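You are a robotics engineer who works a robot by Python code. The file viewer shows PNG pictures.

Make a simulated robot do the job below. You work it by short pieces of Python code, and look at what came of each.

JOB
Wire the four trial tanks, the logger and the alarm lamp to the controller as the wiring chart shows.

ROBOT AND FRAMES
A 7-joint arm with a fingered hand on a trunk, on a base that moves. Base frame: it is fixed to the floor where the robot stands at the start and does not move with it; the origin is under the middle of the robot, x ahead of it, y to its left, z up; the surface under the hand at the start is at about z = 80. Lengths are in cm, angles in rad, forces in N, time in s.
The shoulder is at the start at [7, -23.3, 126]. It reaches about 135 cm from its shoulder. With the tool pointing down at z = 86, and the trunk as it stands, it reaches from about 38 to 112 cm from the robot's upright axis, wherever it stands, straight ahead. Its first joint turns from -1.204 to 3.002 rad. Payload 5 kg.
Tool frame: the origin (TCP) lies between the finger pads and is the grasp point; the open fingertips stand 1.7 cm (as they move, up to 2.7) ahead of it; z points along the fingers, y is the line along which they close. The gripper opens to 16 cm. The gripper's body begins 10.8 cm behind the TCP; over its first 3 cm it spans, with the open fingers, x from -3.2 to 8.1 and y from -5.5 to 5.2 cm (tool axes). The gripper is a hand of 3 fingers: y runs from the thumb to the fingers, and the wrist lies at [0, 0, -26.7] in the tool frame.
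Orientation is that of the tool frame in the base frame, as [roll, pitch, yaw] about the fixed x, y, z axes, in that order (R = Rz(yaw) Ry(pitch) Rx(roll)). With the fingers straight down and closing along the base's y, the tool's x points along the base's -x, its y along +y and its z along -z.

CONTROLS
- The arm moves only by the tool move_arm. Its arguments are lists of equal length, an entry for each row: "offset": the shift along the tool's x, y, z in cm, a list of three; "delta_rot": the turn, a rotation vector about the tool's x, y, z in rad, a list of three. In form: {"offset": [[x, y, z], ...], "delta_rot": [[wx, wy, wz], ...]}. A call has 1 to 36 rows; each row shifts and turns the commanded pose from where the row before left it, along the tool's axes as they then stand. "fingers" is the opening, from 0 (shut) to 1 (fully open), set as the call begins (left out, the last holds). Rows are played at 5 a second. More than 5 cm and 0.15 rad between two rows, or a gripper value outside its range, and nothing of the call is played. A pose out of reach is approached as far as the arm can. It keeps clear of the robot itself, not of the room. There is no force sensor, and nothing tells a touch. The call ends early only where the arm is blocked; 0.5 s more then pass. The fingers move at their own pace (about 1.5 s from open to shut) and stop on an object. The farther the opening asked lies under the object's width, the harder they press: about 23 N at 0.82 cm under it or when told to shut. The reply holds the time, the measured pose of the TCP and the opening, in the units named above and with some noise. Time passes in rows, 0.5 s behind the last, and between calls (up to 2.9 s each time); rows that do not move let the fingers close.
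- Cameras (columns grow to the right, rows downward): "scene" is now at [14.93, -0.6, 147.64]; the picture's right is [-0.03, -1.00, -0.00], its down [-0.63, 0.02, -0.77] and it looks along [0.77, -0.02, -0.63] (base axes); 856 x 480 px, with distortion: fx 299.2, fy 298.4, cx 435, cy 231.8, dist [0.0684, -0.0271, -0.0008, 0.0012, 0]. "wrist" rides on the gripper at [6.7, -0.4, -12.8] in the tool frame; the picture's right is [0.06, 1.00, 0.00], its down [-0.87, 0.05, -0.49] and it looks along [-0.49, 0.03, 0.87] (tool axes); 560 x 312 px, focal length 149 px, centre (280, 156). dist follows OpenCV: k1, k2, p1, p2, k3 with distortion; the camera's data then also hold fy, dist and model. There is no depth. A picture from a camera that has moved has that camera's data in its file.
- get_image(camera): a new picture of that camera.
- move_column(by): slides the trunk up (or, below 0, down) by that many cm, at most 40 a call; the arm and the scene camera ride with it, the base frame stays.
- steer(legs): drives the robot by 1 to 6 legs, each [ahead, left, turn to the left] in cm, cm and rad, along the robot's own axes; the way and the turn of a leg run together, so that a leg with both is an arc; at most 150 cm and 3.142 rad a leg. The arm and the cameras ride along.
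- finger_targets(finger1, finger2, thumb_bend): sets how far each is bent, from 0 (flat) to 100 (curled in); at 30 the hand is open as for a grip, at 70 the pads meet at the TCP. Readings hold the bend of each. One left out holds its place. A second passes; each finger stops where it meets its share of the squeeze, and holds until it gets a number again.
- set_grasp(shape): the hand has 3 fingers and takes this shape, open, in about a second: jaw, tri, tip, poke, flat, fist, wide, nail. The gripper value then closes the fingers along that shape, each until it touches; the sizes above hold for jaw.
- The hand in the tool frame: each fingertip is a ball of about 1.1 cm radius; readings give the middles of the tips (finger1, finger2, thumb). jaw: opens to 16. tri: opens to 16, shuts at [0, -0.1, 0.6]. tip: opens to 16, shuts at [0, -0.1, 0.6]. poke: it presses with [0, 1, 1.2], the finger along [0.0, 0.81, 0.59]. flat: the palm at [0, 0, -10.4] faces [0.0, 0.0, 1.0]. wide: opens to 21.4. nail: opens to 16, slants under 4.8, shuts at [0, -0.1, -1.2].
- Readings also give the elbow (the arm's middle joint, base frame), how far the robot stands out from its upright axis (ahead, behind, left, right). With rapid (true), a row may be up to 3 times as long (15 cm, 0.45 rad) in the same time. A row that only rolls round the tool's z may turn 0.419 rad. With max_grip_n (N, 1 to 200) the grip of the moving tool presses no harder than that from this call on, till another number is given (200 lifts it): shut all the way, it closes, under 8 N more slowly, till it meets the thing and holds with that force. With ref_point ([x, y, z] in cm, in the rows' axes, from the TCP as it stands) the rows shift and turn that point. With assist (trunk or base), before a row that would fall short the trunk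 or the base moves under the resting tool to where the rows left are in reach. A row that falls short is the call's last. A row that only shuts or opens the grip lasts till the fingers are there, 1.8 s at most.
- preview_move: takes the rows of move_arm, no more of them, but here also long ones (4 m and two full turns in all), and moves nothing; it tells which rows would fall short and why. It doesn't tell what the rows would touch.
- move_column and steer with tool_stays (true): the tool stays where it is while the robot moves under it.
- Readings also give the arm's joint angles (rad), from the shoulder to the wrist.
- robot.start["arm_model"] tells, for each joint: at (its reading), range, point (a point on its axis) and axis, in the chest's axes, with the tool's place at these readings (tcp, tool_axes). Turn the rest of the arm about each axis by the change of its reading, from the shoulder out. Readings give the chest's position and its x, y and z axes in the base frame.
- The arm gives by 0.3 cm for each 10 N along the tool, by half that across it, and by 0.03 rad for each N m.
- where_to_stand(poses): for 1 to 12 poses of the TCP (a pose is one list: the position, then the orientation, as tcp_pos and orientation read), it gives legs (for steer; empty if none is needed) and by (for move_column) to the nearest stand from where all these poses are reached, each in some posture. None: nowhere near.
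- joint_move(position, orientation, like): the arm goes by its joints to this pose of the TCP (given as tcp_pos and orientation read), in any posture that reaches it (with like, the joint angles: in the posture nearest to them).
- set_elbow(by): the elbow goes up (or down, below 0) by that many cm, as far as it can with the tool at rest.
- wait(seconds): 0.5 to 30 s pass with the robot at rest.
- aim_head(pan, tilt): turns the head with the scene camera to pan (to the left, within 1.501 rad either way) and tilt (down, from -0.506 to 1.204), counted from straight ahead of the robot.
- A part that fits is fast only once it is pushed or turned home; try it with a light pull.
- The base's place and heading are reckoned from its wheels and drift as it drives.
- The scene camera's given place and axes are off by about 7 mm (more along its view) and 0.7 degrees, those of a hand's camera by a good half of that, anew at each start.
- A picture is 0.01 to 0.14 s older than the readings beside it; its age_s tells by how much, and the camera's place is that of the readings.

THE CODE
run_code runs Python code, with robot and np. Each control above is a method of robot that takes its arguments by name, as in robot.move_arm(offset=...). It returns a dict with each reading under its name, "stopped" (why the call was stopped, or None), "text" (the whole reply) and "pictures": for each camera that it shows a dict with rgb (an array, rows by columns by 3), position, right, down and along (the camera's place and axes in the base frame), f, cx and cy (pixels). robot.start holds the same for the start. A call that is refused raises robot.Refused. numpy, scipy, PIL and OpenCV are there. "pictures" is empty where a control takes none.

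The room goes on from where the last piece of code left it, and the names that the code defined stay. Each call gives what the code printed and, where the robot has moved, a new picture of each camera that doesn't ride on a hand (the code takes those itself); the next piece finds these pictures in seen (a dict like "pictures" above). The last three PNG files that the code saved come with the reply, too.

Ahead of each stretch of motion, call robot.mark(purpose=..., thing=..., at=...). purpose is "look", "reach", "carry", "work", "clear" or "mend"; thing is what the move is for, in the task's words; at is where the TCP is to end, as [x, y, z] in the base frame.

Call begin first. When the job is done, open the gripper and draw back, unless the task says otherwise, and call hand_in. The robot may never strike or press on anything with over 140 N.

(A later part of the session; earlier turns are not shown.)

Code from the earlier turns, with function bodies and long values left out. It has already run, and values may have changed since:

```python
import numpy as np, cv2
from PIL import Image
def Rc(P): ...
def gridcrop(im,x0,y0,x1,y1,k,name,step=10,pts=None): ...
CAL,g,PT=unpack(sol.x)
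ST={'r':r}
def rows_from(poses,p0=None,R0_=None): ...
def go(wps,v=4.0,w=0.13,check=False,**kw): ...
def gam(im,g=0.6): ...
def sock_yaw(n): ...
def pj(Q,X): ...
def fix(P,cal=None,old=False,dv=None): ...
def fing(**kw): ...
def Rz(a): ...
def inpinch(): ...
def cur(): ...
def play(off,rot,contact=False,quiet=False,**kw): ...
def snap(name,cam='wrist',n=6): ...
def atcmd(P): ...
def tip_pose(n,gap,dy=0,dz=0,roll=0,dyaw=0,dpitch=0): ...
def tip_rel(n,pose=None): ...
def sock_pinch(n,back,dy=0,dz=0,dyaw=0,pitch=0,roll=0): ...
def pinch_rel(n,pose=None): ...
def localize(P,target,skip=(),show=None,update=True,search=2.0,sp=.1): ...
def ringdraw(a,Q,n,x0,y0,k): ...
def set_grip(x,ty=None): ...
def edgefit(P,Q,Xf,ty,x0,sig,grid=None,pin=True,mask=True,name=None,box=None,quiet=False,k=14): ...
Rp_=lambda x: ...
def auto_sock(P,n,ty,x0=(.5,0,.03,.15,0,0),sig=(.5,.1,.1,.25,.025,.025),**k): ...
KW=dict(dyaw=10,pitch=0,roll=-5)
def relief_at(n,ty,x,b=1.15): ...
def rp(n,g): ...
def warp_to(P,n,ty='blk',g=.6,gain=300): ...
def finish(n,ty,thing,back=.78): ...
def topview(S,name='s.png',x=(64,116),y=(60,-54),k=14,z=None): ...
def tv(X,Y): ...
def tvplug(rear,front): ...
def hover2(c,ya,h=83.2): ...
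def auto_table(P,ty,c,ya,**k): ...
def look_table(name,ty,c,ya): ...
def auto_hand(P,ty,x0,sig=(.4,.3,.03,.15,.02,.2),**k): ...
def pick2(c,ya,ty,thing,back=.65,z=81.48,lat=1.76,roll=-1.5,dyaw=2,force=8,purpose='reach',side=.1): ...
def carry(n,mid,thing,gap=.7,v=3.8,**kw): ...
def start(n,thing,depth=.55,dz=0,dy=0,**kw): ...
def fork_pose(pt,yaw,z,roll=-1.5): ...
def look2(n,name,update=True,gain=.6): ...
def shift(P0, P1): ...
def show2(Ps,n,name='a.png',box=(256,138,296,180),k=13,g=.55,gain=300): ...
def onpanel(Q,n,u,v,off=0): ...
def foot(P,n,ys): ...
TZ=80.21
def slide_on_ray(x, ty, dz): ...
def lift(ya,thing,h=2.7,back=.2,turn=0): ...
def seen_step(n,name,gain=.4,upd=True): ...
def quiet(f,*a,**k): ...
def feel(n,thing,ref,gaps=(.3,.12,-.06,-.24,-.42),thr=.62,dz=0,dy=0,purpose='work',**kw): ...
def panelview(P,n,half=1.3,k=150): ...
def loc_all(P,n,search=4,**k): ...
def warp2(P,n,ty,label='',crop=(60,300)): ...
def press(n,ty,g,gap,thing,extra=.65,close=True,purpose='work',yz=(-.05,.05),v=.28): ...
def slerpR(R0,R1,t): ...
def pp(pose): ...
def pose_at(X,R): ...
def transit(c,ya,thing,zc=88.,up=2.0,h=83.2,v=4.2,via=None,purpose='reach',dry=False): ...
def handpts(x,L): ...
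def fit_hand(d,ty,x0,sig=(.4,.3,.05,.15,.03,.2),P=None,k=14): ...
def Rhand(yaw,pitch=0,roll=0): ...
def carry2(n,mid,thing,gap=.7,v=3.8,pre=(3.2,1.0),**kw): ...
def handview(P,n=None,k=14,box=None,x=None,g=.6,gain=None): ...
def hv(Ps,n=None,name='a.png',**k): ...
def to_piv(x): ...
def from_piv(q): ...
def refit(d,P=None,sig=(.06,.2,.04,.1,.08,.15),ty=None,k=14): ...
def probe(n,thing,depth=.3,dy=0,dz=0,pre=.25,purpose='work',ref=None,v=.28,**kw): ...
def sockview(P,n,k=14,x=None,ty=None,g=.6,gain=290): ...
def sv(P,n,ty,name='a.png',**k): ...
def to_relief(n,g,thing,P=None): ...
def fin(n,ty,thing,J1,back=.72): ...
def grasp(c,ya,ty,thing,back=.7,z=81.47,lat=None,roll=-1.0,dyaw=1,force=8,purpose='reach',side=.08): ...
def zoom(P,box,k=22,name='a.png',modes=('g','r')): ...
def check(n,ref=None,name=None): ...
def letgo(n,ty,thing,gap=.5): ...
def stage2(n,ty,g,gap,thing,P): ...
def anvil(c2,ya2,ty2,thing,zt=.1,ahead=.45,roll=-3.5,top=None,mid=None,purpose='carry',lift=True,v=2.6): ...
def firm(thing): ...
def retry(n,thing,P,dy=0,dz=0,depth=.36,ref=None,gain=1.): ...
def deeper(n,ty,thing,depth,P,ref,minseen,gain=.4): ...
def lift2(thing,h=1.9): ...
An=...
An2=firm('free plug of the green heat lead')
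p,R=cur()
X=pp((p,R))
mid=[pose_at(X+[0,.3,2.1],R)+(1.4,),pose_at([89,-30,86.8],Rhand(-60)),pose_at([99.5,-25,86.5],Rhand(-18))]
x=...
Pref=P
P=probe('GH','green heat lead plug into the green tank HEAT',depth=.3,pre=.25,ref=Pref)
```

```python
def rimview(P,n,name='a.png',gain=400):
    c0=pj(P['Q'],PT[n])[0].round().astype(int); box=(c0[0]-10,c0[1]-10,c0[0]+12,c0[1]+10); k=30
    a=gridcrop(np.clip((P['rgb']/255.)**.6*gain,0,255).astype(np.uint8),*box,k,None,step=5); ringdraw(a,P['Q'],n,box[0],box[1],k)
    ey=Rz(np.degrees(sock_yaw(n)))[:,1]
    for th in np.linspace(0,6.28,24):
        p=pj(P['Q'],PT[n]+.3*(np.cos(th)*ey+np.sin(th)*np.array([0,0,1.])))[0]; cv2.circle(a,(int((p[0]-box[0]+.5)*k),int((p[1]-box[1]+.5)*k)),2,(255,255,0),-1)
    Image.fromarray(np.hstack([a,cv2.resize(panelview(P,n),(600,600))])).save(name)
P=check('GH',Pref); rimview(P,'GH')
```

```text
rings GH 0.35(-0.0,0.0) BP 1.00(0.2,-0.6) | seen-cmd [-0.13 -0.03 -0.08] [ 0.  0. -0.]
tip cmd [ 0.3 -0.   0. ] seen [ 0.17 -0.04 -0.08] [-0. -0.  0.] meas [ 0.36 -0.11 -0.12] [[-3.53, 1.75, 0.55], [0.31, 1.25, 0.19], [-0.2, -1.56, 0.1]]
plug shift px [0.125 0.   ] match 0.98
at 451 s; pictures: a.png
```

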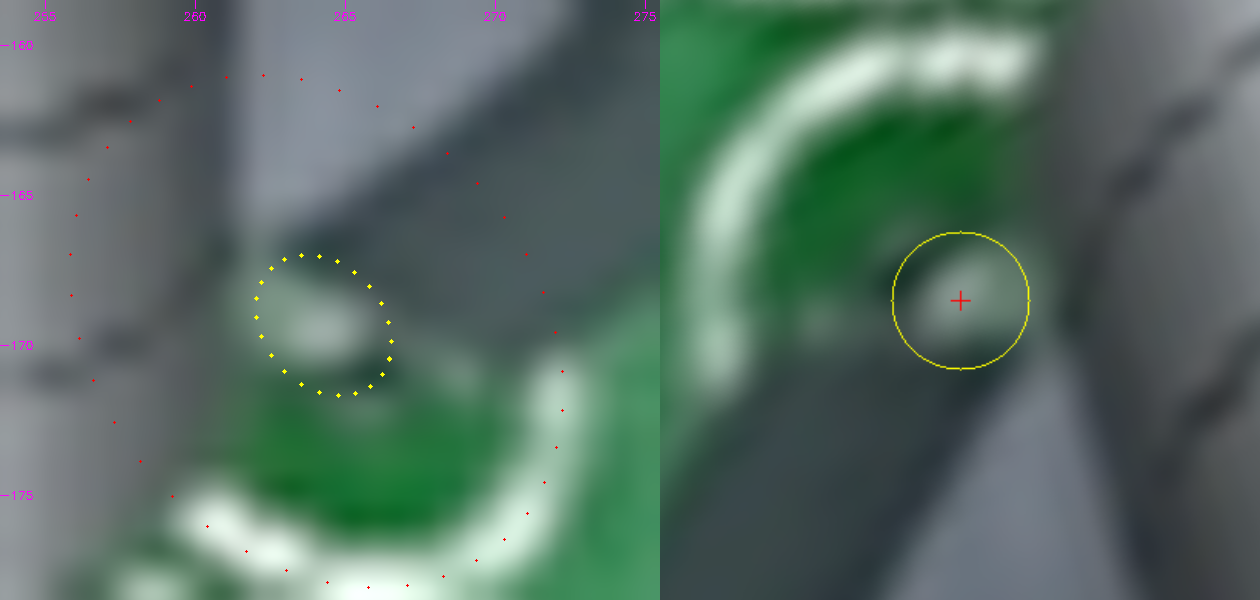

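```python
n='GH'; M=Rz(np.degrees(sock_yaw(n))); ST['cmd']=(cur()[0]+M@[-.08,-.07,-.08],cur()[1])
robot.mark(purpose='work',thing='green heat lead plug into the green tank HEAT',at=tip_pose(n,-.45)[0].round(1).tolist())
off,rot=rows_from([tip_pose(n,-.03),tip_pose(n,-.22),tip_pose(n,-.46)]); play(off,rot,contact=True)
Pd=P; P=check(n,Pref); hv([Pd,P],'GH',box=(252,143,292,183),gain=380,k=16)
```

```text
t 452.4 meas-cmd [ 0.18 -0.08 -0.02] [ 0.2  0.1 -0.1] tcp [110.21 -24.21  84.29] tips [[1.47, 2.93, -1.11], [-1.5, 1.24, 0.51], [0.0, -1.29, 0.37]] w 3.12 
rings GH 0.30(-0.0,0.1) BP 1.00(0.2,-0.7) | seen-cmd [-0.07  0.05  0.04] [ 0. -0. -0.]
tip cmd [ 0.46 -0.    0.  ] seen [0.39 0.05 0.04] [-0.  0.  0.] meas [ 0.64 -0.08 -0.03] [[-3.53, 1.75, 0.55], [0.21, 1.37, 0.14], [-0.2, -1.55, 0.14]]
plug shift px [0.75  0.125] match 0.97
at 453 s; pictures: scene, a.png
```

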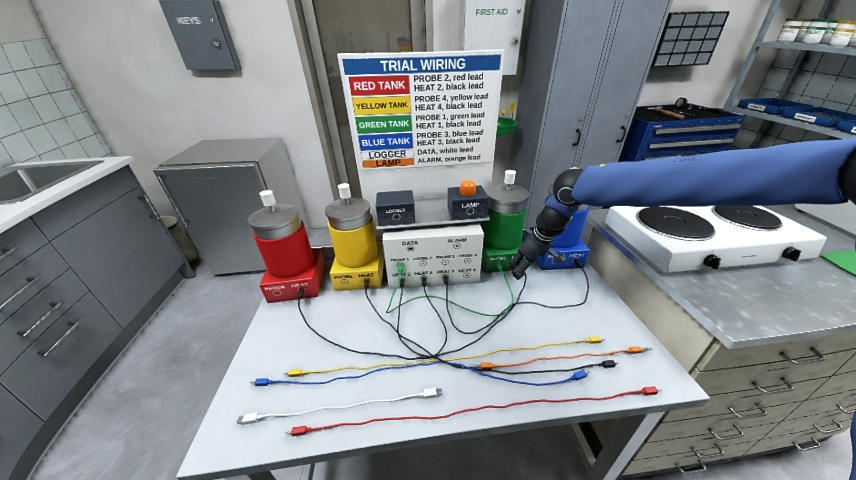

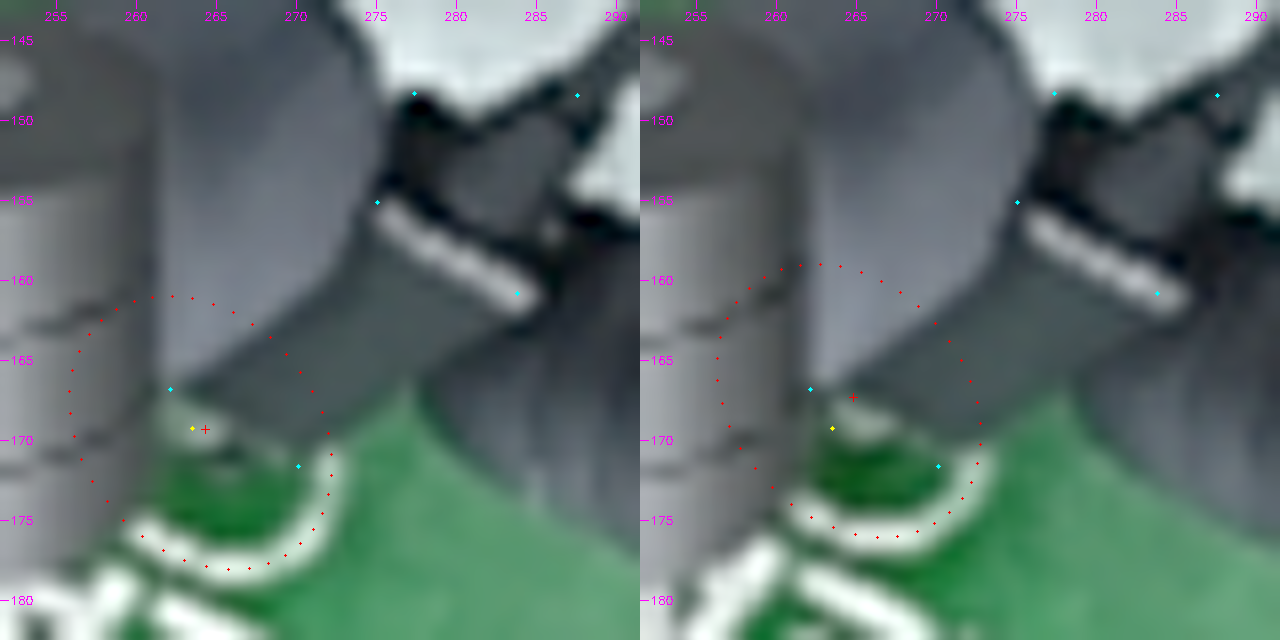

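```python
P=deeper('GH','blk','the green heat lead plug in the green tank HEAT',.8,P,Pref,.45)
```

```text
t 453.2 meas-cmd [-0.06 -0.1   0.03] [ 0.2  0.2 -0.1] tcp [110.55 -24.21  84.29] tips [[1.47, 2.93, -1.11], [-1.51, 1.2, 0.64], [0.08, -1.09, 0.39]] w 3.09 
rings GH 0.29(-0.0,0.1) BP 1.00(0.2,-0.8) | seen-cmd [-0.16  0.03  0.08] [ 0.  0. -0.]
tip cmd [ 0.8 -0.   0. ] seen [0.64 0.03 0.08] [-0. -0.  0.] meas [ 0.74 -0.11  0.02] [[-3.53, 1.75, 0.55], [0.27, 1.34, 0.02], [-0.34, -1.39, 0.07]]
plug shift px [1.125 0.125] match 0.94
t 454.3 bend [65.0, 65.0, 67.0] tips [[1.47, 2.93, -1.11], [-1.49, 2.09, 0.59], [0.0, -1.59, 0.46]] d 3.97 
rings GH 0.39(-0.0,0.1) BP 1.00(0.2,-0.8) | seen-cmd [0.02 0.04 0.11] [ 0.1 -0.  -0. ]
[-2.25  0.1  -0.07] [-2.23  0.14  0.05] [[-3.53, 1.75, 0.55], [-0.09, 2.15, -0.05], [-0.06, -1.82, 0.09]]
at 454 s; pictures: scene, a.png
```

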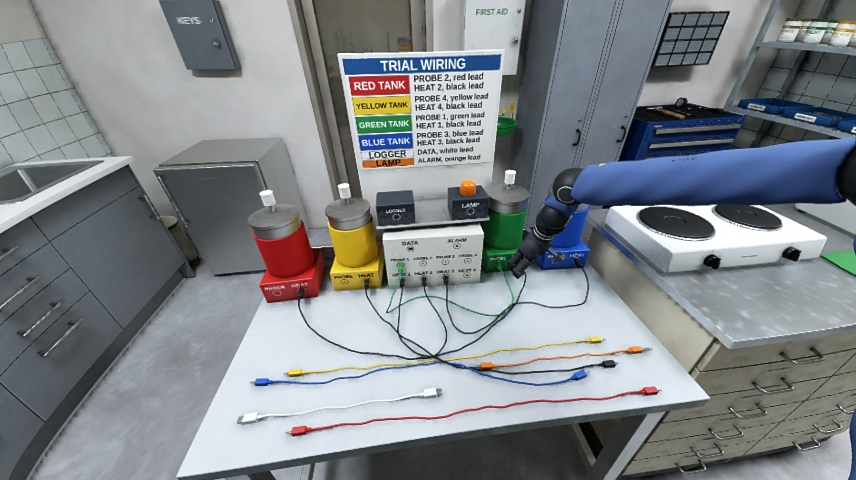

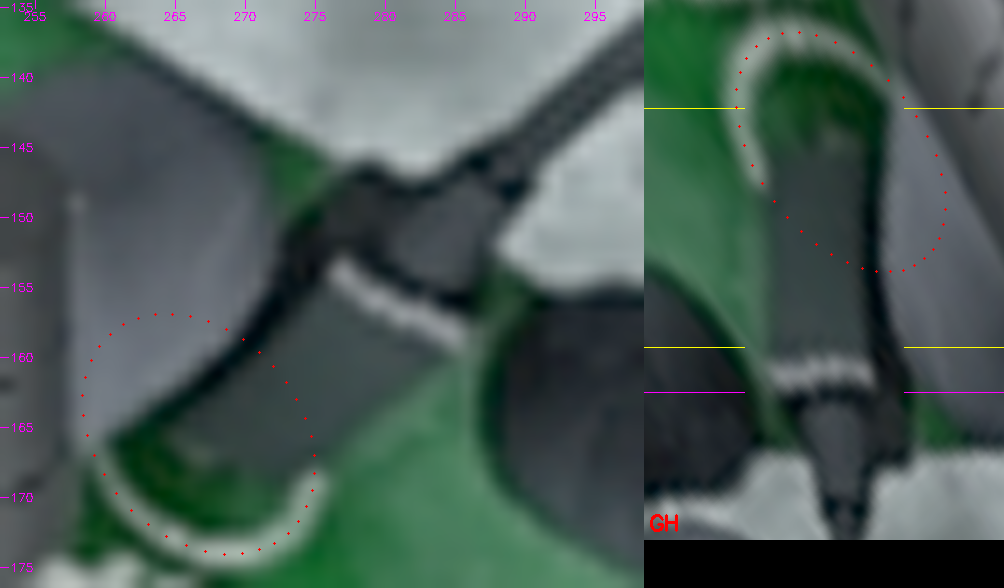

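```python
J1=stage2('GH','blk',[-4.22,-.03,0.02],.42,'the green heat lead plug in the green tank HEAT',P)
```

```text
t 455.5 meas-cmd [ 0.11 -0.11  0.04] [ 0.3 -0.1 -0.2] tcp [108.6  -24.17  84.23] tips [[1.47, 2.93, -1.11], [-1.49, 2.09, 0.59], [0.0, -1.59, 0.46]] w 3.48 
rings GP 0.61(-0.1,0.1) GH 0.39(0.0,0.1) BP 1.00(0.4,-0.5) BH 0.72(0.1,-0.6) | seen-cmd [-0.03 -0.01  0.05] [ 0.2  0.  -0.2]
[-4.24  0.11 -0.15] [[-3.53, 1.75, 0.55], [-0.09, 2.15, -0.05], [-0.06, -1.82, 0.09]]
t 456.7 bend [65.0, 71.0, 70.0] tips [[1.47, 2.93, -1.11], [-1.48, 0.81, 0.51], [0.09, -1.12, 0.51]] d 2.49 
rings GP 0.70(-0.2,0.1) GH 0.39(0.2,-0.0) BP 1.00(0.3,-0.4) BH 0.72(-0.1,-0.5) | seen-cmd [-0.08  0.01 -0.03] [ 0.1  0.1 -0.2]
t 458.4 meas-cmd [-0.2  -0.09  0.09] [0.4 0.  0.1] tcp [109.71 -24.2   84.26] tips [[1.47, 2.93, -1.11], [-1.44, 0.95, 0.42], [-0.02, -0.88, 0.28]] w 2.79 
rings GH 0.31(-0.0,0.1) BP 1.00(0.2,-0.5) BH 0.68(0.1,-0.3) | seen-cmd [-0.4   0.06  0.01] [ 0.1  0.  -0.1]
[[-3.53, 1.75, 0.55], [0.23, 1.08, 0.24], [-0.36, -1.16, 0.18]] [-3.11  0.09 -0.15] [-3.51  0.15 -0.14]
at 458 s; pictures: scene, b.png
```

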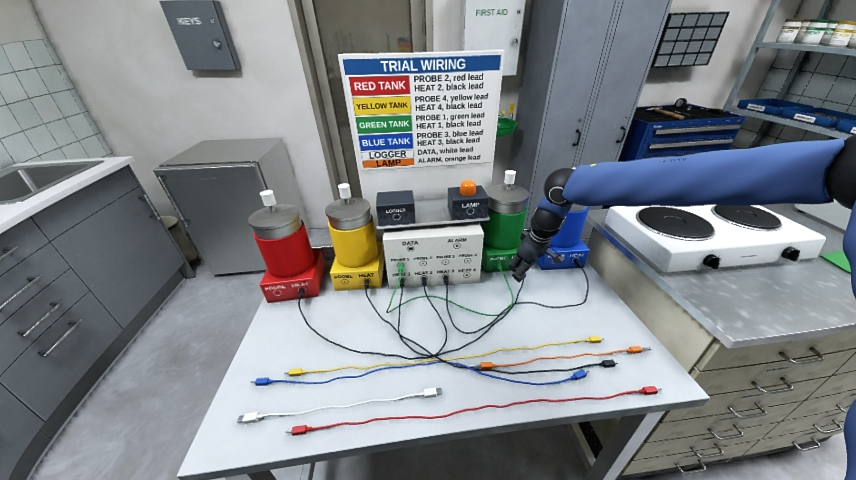

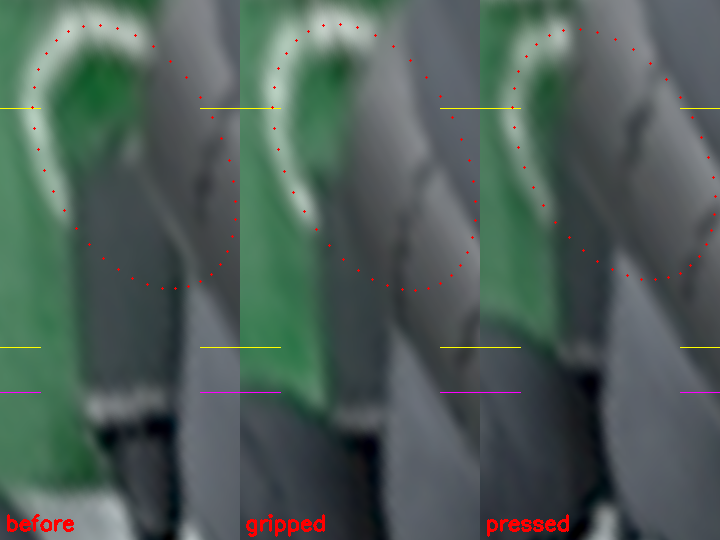

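```python
def press_more(n,ty,thing,J1,dx=.17,dz=.13,dy=0):
    g=pinch_rel(n); tg=sock_pinch(n,-g[0]-dx,dy=g[1]+dy,dz=g[2]+dz,**KW)
    robot.mark(purpose='work',thing='press '+thing+' home',at=tg[0].round(1).tolist())
    go([tg],v=.2,contact=True); K=snap(n+'p1b',n=12); loc_all(K,n,update=False,search=6,sp=.25); print(inpinch().tolist(),pinch_rel(n),pinch_rel(n,K['true']))
    Image.fromarray(np.hstack([warp2(p_,n,ty,l) for p_,l in ((J1,'pressed'),(K,'more'))])).save('b.png'); return K
K=press_more('GH','blk','the green heat lead plug in the green tank HEAT',J1)
```

```text
t 458.9 meas-cmd [-0.47  0.   -0.09] [0.3 0.1 0.1] tcp [109.88 -24.2   84.39] tips [[1.47, 2.93, -1.11], [-1.56, 0.97, 0.47], [0.01, -0.88, 0.42]] w 2.86 
rings GH 0.30(-0.0,0.1) BP 0.98(-0.0,-0.6) BH 0.62(0.3,-0.3) | seen-cmd [-0.61  0.13 -0.03] [ 0.1  0.  -0.1]
[[-3.53, 1.75, 0.55], [0.34, 1.15, 0.23], [-0.34, -1.17, 0.04]] [-2.94  0.09 -0.02] [-3.55  0.22 -0.05]
at 459 s; pictures: scene, b.png
```

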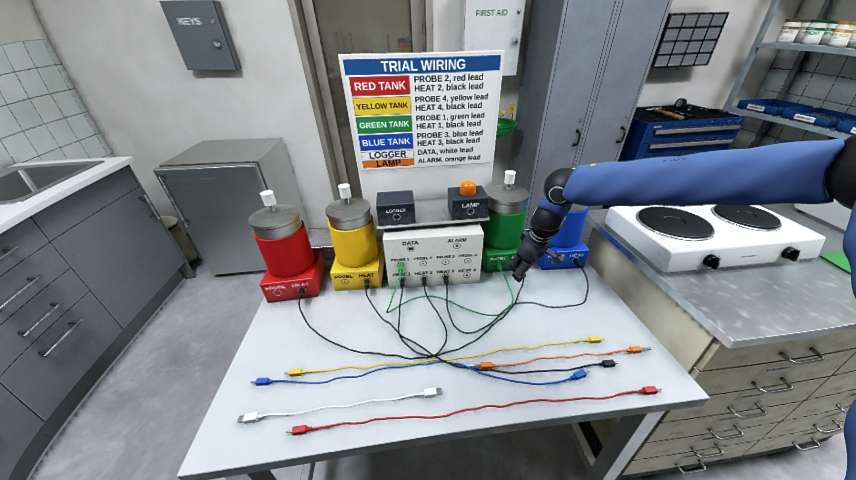

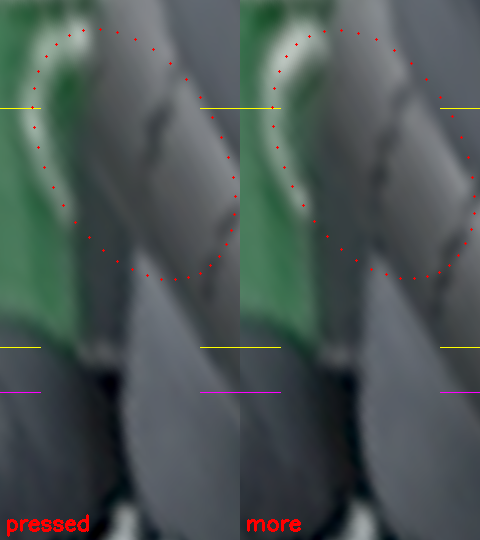

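```python
J3=fin('GH','blk','green heat lead plug in the green tank HEAT',K,back=.92); sv(J3,'GH','blk',gain=380)
```

```text
t 460.2 meas-cmd [ 0.21 -0.09 -0.12] [ 0.3 -0.2 -0.1] tcp [108.96 -24.2   84.39] tips [[1.47, 2.93, -1.11], [-1.51, 0.62, 0.3], [-0.05, -1.2, 0.46]] w 3.12 
rings GH 0.34(-0.1,0.0) BP 1.00(1.1,-0.3) | seen-cmd [ 0.06  0.03 -0.03] [ 0.1 -0.  -0. ]
t 461.1 bend [66.0, 65.0, 69.0] tips [[1.47, 2.93, -1.11], [-1.42, 2.15, 0.54], [0.04, -1.4, 0.49]] d 3.84 
rings GH 0.40(-0.1,0.0) BP 1.00(0.8,-0.7) | seen-cmd [-0.01 -0.06 -0.07] [ 0.   0.  -0.1]
at 461 s; pictures: scene, b.png, s.png, a.png
```

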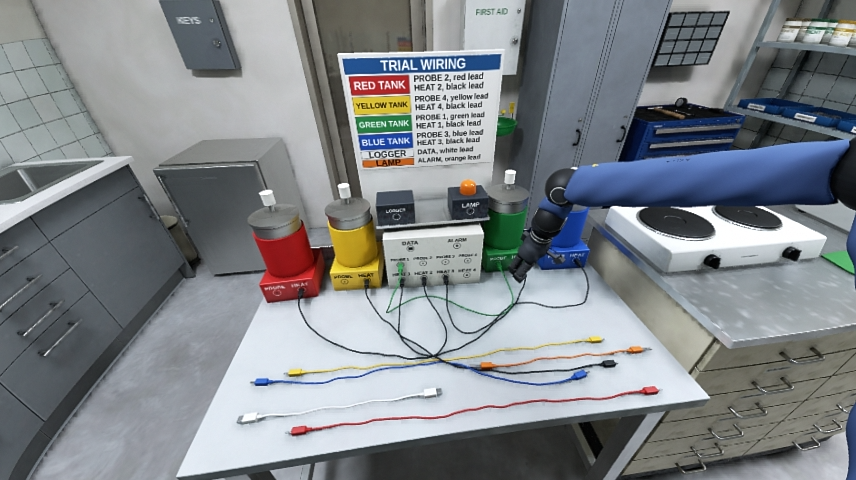

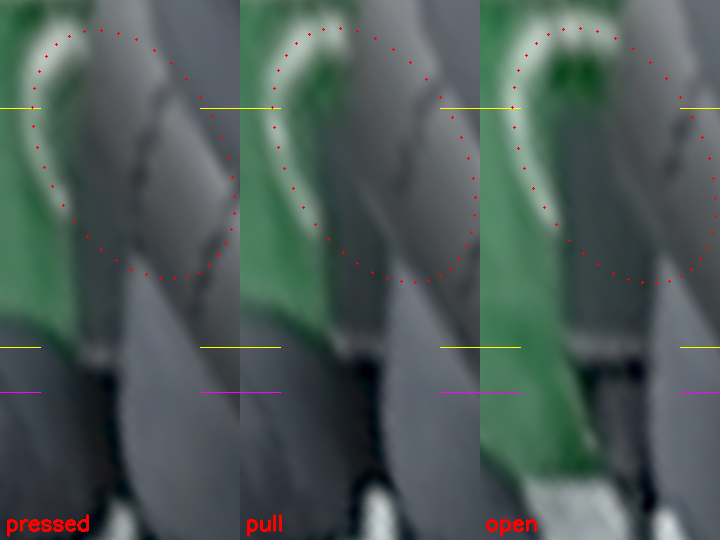

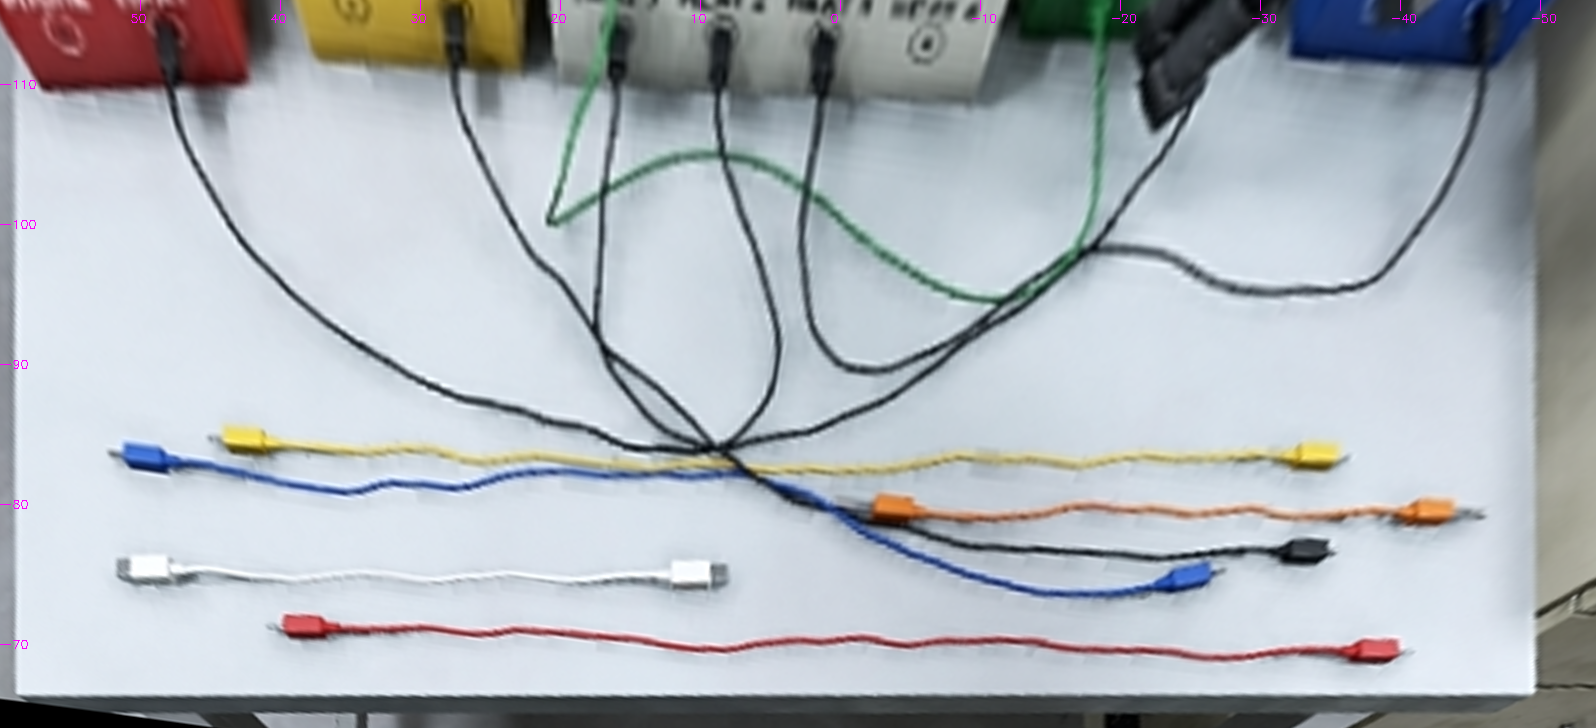

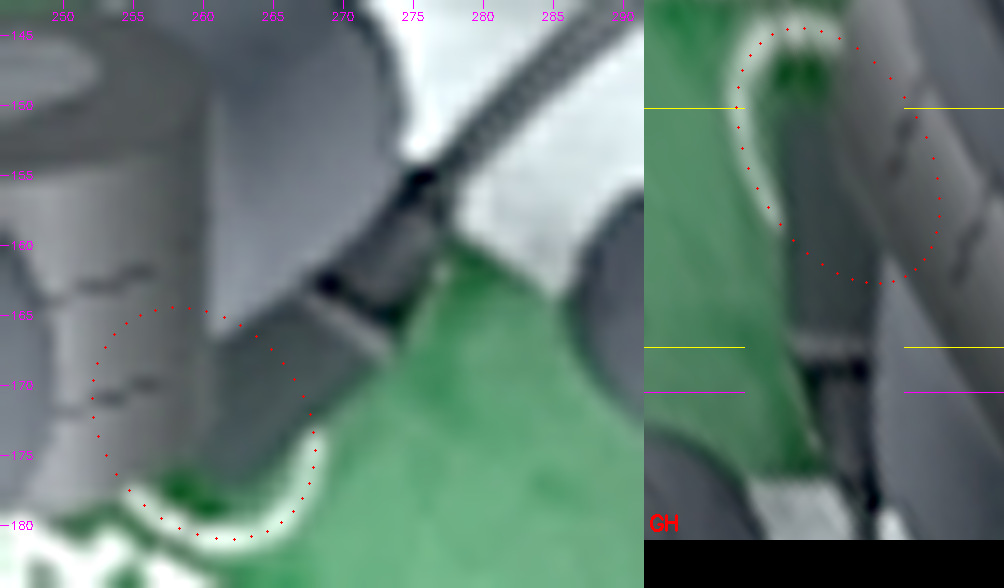

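```python
c=np.array([76.62,-33.2,TZ+.5]); ya=-88
if transit(c,ya,'free plug of the yellow heat lead',zc=88):
    P,c,ya=look_table('Kh','blk',c,ya); print(inpinch().tolist())
def tablewarp(P,c,ya,half=5,k=60,z=.25,name='b.png'):
    M=Rz(ya); N=int(2*half*k); ga,gl=np.meshgrid(np.linspace(half,-half,N),np.linspace(half,-half,N),indexing='ij')
    W=np.array([c[0],c[1],TZ+z])+np.stack([ga,gl,0*ga],-1).reshape(-1,3)@M.T; uv=pj(fix(atcmd(P)),W).reshape(N,N,2).astype(np.float32)
    a=cv2.remap(gam(P['rgb'],.7),uv[...,0],uv[...,1],cv2.INTER_CUBIC)
    for i in range(-half+1,half):
        q=int((half-i)*k); cv2.line(a,(q,0),(q,12),(255,0,255),1); cv2.putText(a,str(i),(q-5,25),0,.45,(255,0,255),1); cv2.line(a,(0,q),(12,q),(255,0,255),1); cv2.putText(a,str(i),(14,q+4),0,.45,(255,0,255),1)
        for j in range(-half+1,half): cv2.circle(a,(q,int((half-j)*k)),1,(255,0,255),-1)
    Image.fromarray(a).save(name)
tablewarp(P,c,ya)
```

```text
16 rows
t 464.8 meas-cmd [ 0.17 -0.07 -0.09] [-0.1 -0.2  0.1] tcp [ 75.84 -31.99  83.35] tips [[1.47, 2.93, -1.11], [-1.49, 1.95, 0.63], [0.04, -1.4, 0.49]] w 3.28 
edges 60/73 rms 0.39 plug [ 76.58 -33.18] yaw -90.6 sd [0.014 0.039 0.011]
[[-3.53, 1.75, 0.55], [-0.03, 2.02, -0.07], [-0.15, -1.66, 0.03]]
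at 465 s; pictures: scene, a.png, b.png
```

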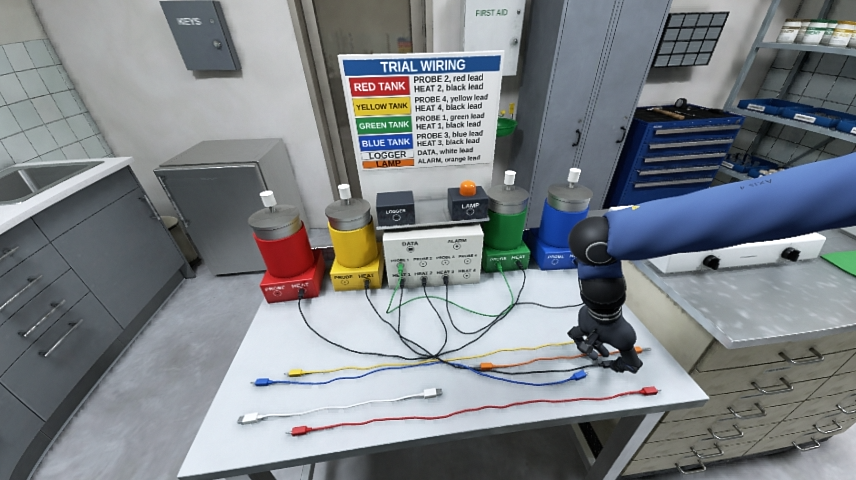

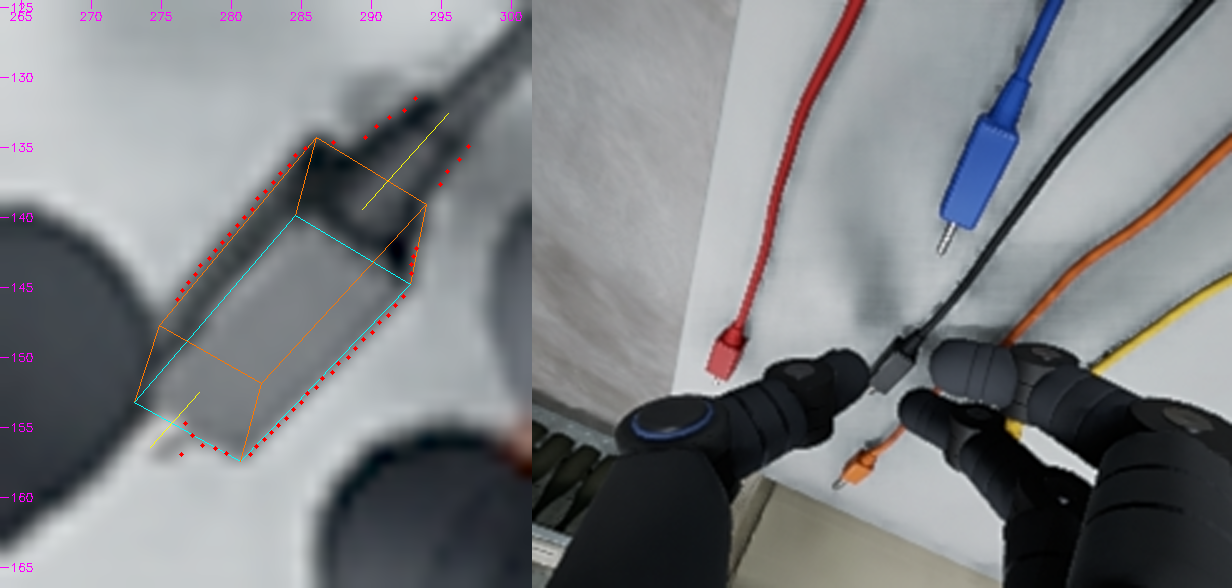

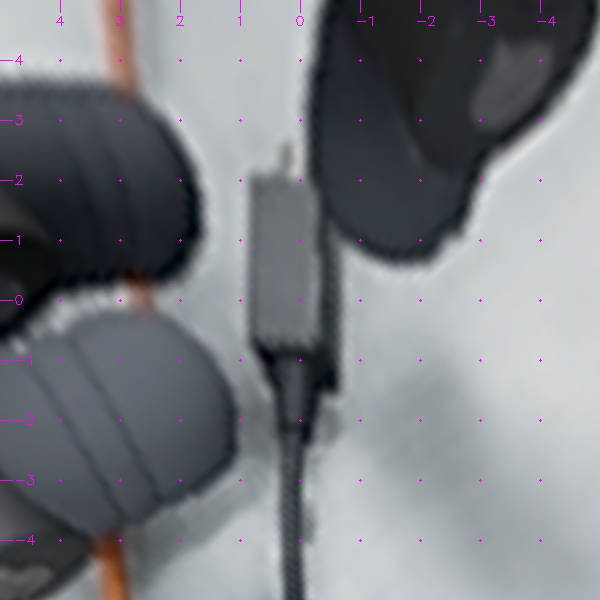

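```python
robot.mark(purpose='reach',thing='free plug of the yellow heat lead',at=[76.2,-31.9,81.8]); fing(finger2=66.8); print(inpinch().tolist())
A,B,x=grasp(c,ya,'blk','free plug of the yellow heat lead',back=.66,z=81.5,roll=-1,side=0.02)
```

```text
t 465.6 bend [66.0, 66.0, 69.0] tips [[1.47, 2.93, -1.11], [-1.52, 1.93, 0.58], [0.04, -1.4, 0.49]] d 3.68 
[[-3.53, 1.75, 0.55], [-0.01, 2.01, -0.01], [-0.15, -1.66, 0.03]]
t 466.8 meas-cmd [-0.    0.07  0.13] [0.3 0.1 0.1] tcp [ 76.13 -31.83  81.78] tips [[1.47, 2.93, -1.11], [-1.52, 1.93, 0.58], [0.04, -1.4, 0.49]] w 3.28 
tips z [82.107 81.52  81.634]
t 467.9 bend [66.0, 70.0, 69.0] tips [[1.47, 2.93, -1.11], [-1.46, 1.31, 0.46], [-0.04, -1.55, 0.59]] d 3.20 
hand z [81.78 81.86 81.86] plug z in pinch -0.80 [[-3.53, 1.75, 0.55], [0.13, 1.42, 0.16], [0.01, -1.77, -0.02]]
edges 40/73 rms 0.26 in hand [ 0.8  -0.09 -0.79] [-5.   1.1  7.1] sd [0.05 0.02 0.03] [0.9 1.5 2.7]
tip in pinch [ 3.04 -0.29 -0.74]
at 468 s; pictures: scene, a.png
```

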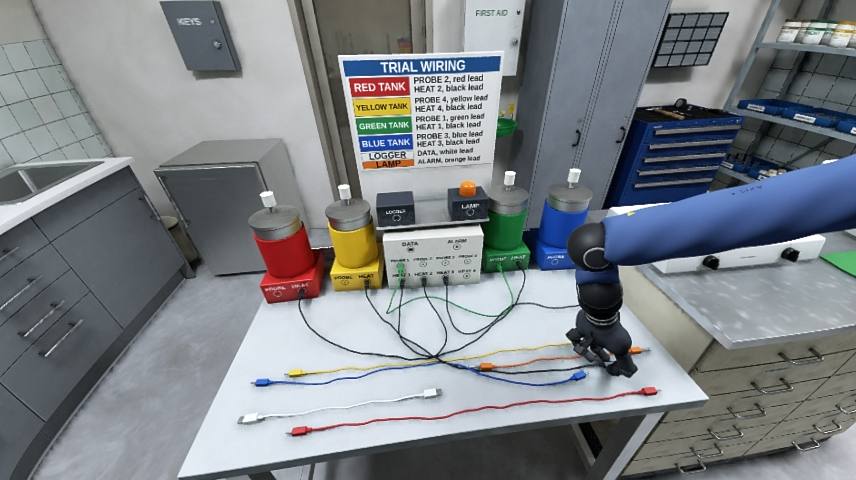

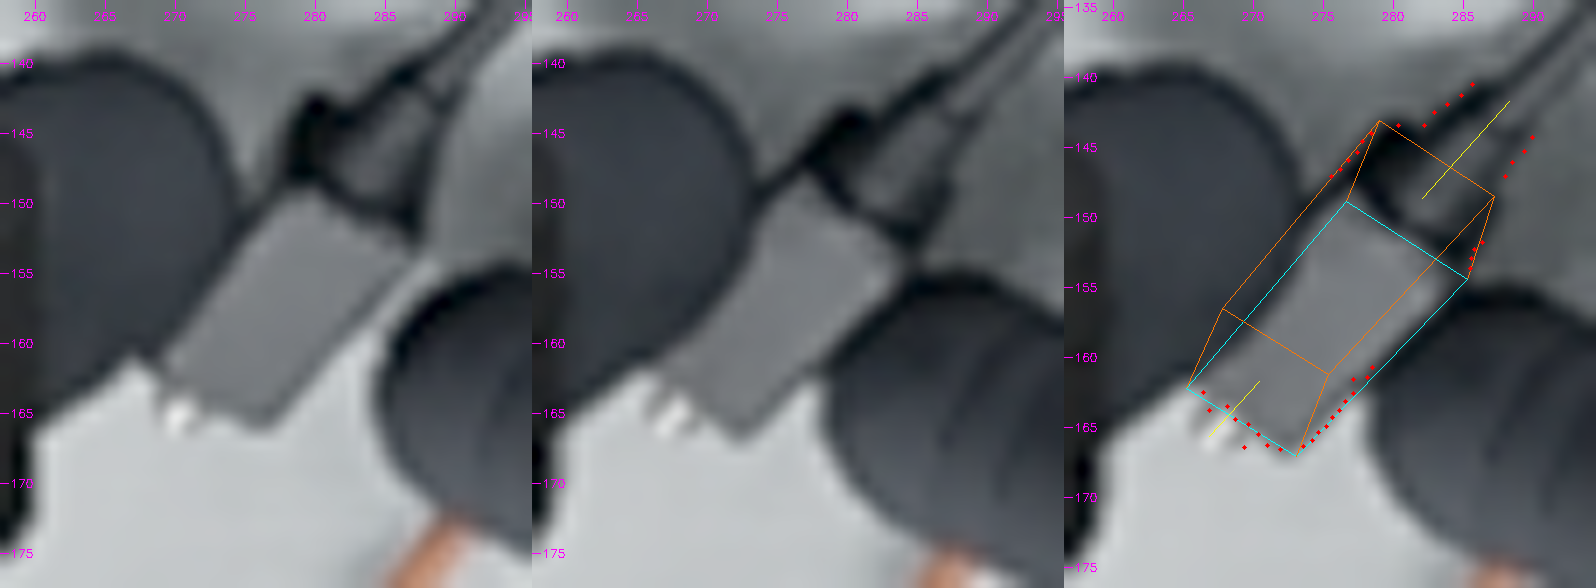

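```python
C0,ok=lift2('free plug of the yellow heat lead',h=2.2); hv([B,C0],box=(256,138,298,180),gain=300,name='b.png')
if ok and np.linalg.norm(np.diff(np.array(ST['r']['fingertips'])[1:],axis=0))>2.85:
    An=anvil([83.4,-33.9],-90.5,'col','free plug of the yellow heat lead',zt=.08,ahead=.3,lift=False); hv([An],box=(254,138,300,184),gain=300)
```

```text
plug shift px [0.25 0.5 ] match 0.78
t 471.1 meas-cmd [ 0.03 -0.06  0.11] [-0.2  0.  -0. ] tcp [ 83.07 -32.62  82.05] tips [[1.47, 2.93, -1.11], [-1.54, 1.08, 0.33], [0.07, -1.41, 0.45]] w 3.36 
plug z in pinch 0.05 [[-3.53, 1.75, 0.55], [0.24, 1.24, 0.34], [-0.19, -1.68, 0.06]] lag 0.07
tip in pinch [ 3.04 -0.29  0.05]
at 471 s; pictures: scene, b.png, a.png
```

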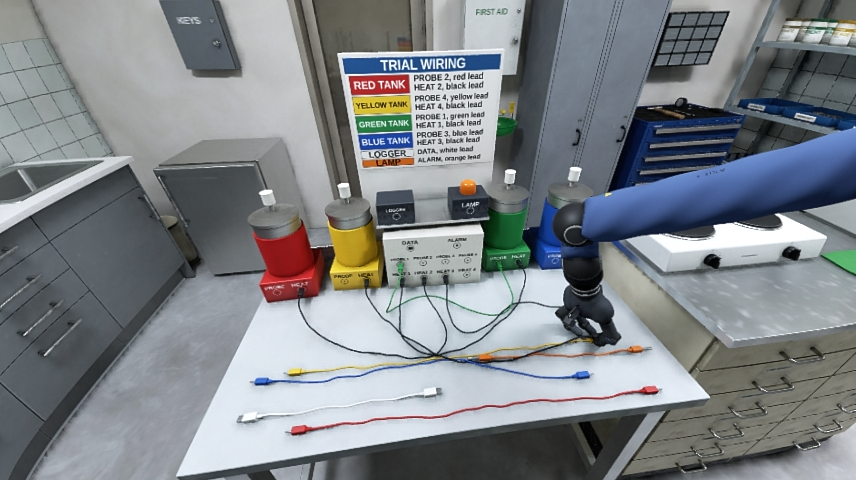

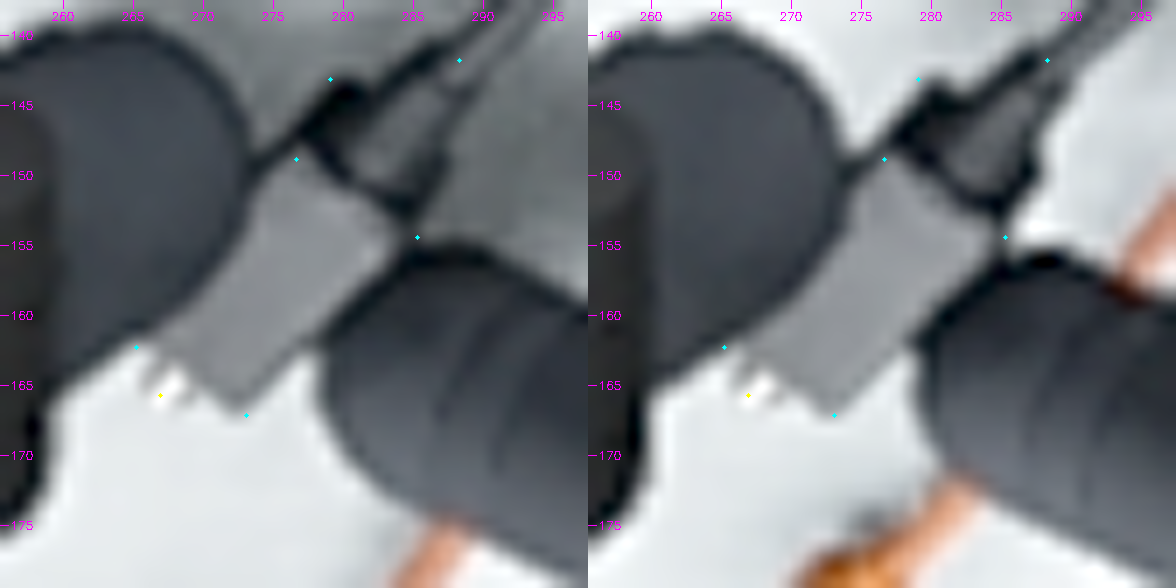

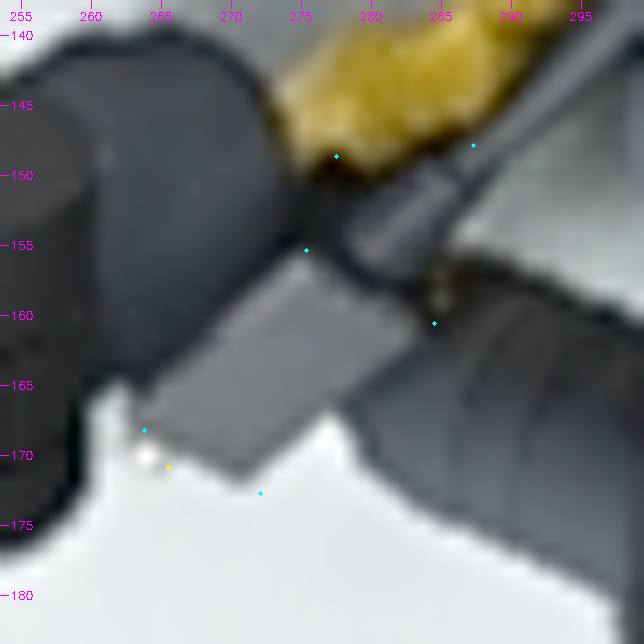

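```python
An2=firm('free plug of the yellow heat lead'); hv([An,An2],box=(254,142,296,182),gain=300,k=16)
S=snap('S',cam='scene',n=10); topview(S,x=(66,102),y=(22,-46),k=22,name='b.png')
```

```text
t 472.7 bend [66.0, 70.0, 70.0] tips [[1.47, 2.93, -1.11], [-1.5, 1.09, 0.51], [-0.01, -1.27, 0.43]] d 2.79 
[[-3.53, 1.75, 0.55], [0.26, 1.23, 0.16], [-0.18, -1.52, 0.08]]
at 473 s; pictures: scene, a.png, b.png
```

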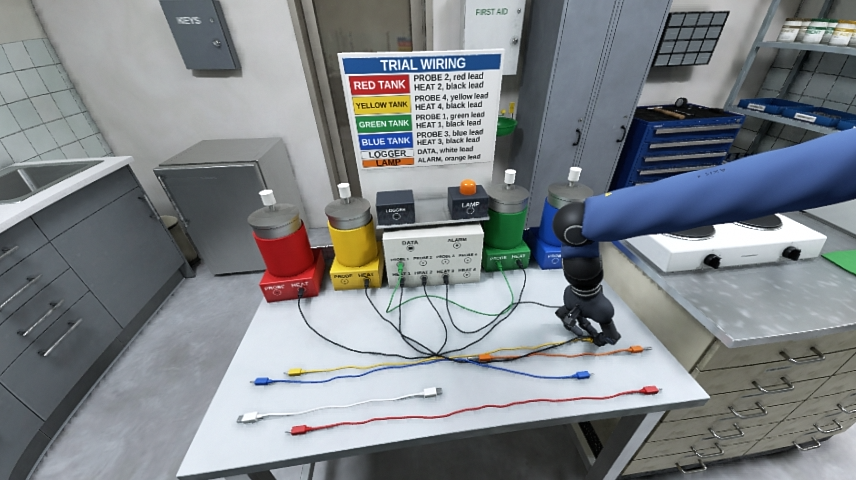

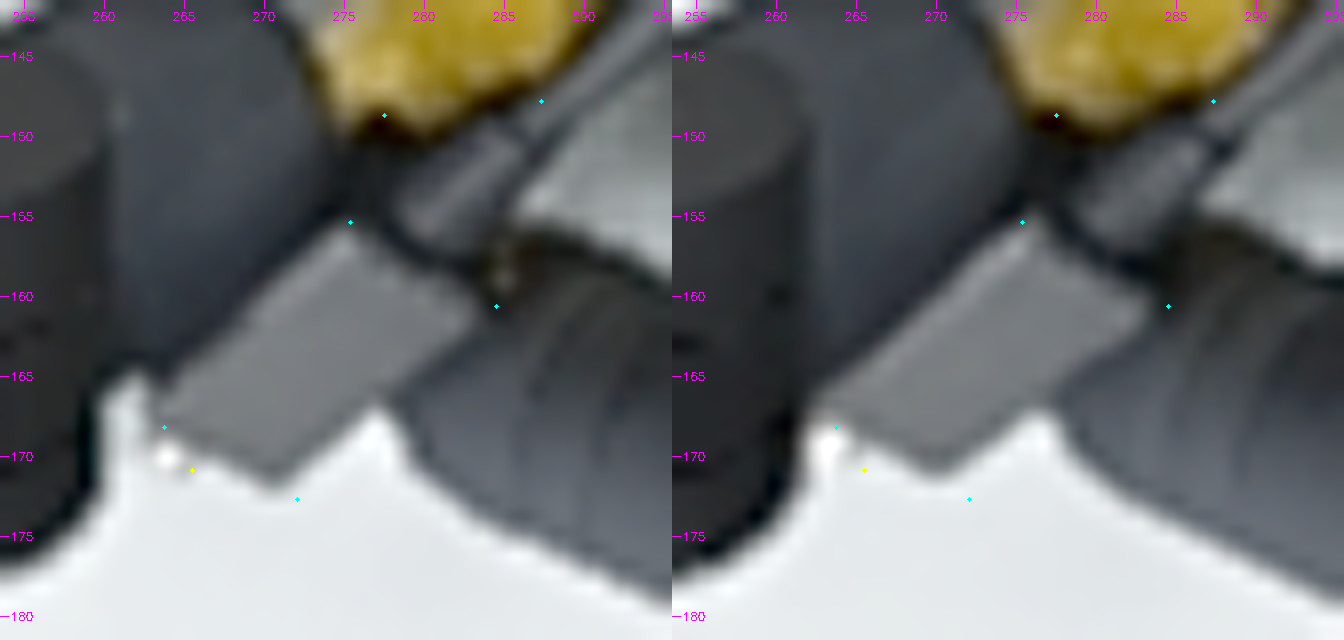

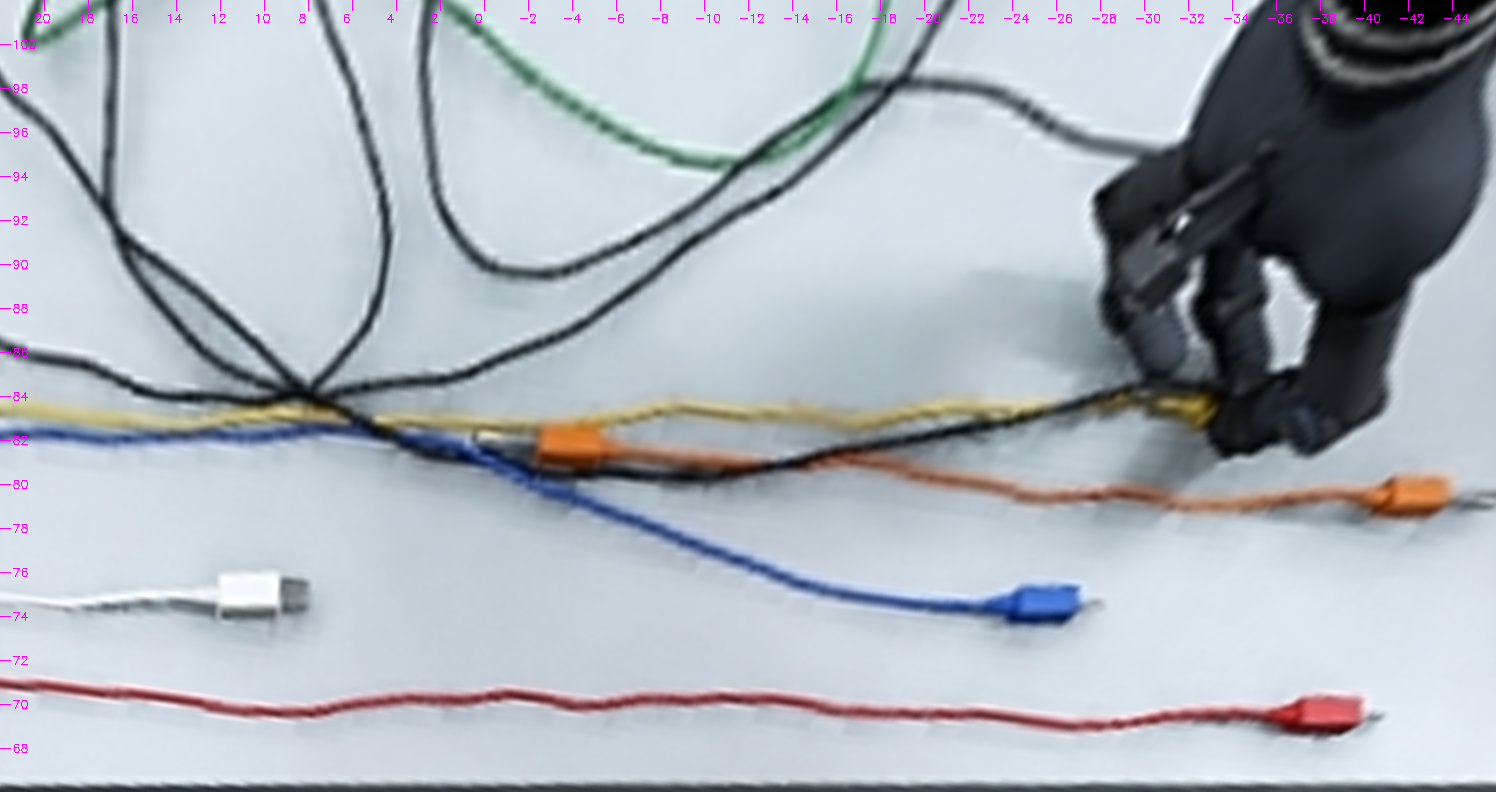

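```python
x=fit_hand({(-1,-1,1):(275.6,155),(-1,1,1):(284.3,161),(1,1,1):(270,171.7),(1,-1,1):(262.3,166.6),'r':(288.3,148.8)},'blk',[.8,-.2,.03,-.15,0,.1],sig=(.3,.3,.04,.2,.015,.2),P=An2); set_grip(x)
p,R=cur(); X=pp((p,R))
mid=[pose_at(X+[0,.4,2.4],R)+(1.5,),pose_at([86.5,-26,92],Rhand(-62)),pose_at([96,-12,92],Rhand(-20))]
P=carry2('H4',mid,'yellow heat lead plug to HEAT 4',pre=(3.0,.9),v=4.2); P=snap('H4b',n=16); localize(P,'H4',update=False); hv([An2,P],'H4',box=(252,143,294,179),gain=300,k=20); print(inpinch().tolist())
```

```text
in hand [ 0.81 -0.19  0.02] [-10.4  -0.5   5.4] sd [0.05 0.03 0.04] [0.8 0.7 2.8] res [ 0.1  0.  -0.1 -0.  -0.   0.2 -0.1  0.1  0.1 -0.2]
tip in pinch [ 3.02 -0.59  0.  ]
17 rows
t 476.6 meas-cmd [-0.09  0.    0.01] [-0.   0.1 -0.1] tcp [104.64  -5.51  84.26] tips [[1.47, 2.93, -1.11], [-1.51, 1.18, 0.51], [0.02, -1.18, 0.54]] w 3.16 
rings P3 1.00(0.0,-0.0) P4 1.00(-0.0,-0.0) H4 0.39(0.1,0.2) | seen-cmd [-0.02  0.06 -0.04] [0.  0.  0.1]
tip [-0.81  0.05 -0.04] [-0.  -0.1  0. ]
rings P3 1.00(0.0,-0.0) P4 1.00(-0.1,0.0) H4 0.39(0.1,0.1) | seen-cmd [ 0.01 -0.   -0.  ] [-0.  0.  0.]
[[-3.53, 1.75, 0.55], [0.24, 1.32, 0.15], [-0.2, -1.45, -0.04]]
at 481 s; pictures: scene, a.png
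```

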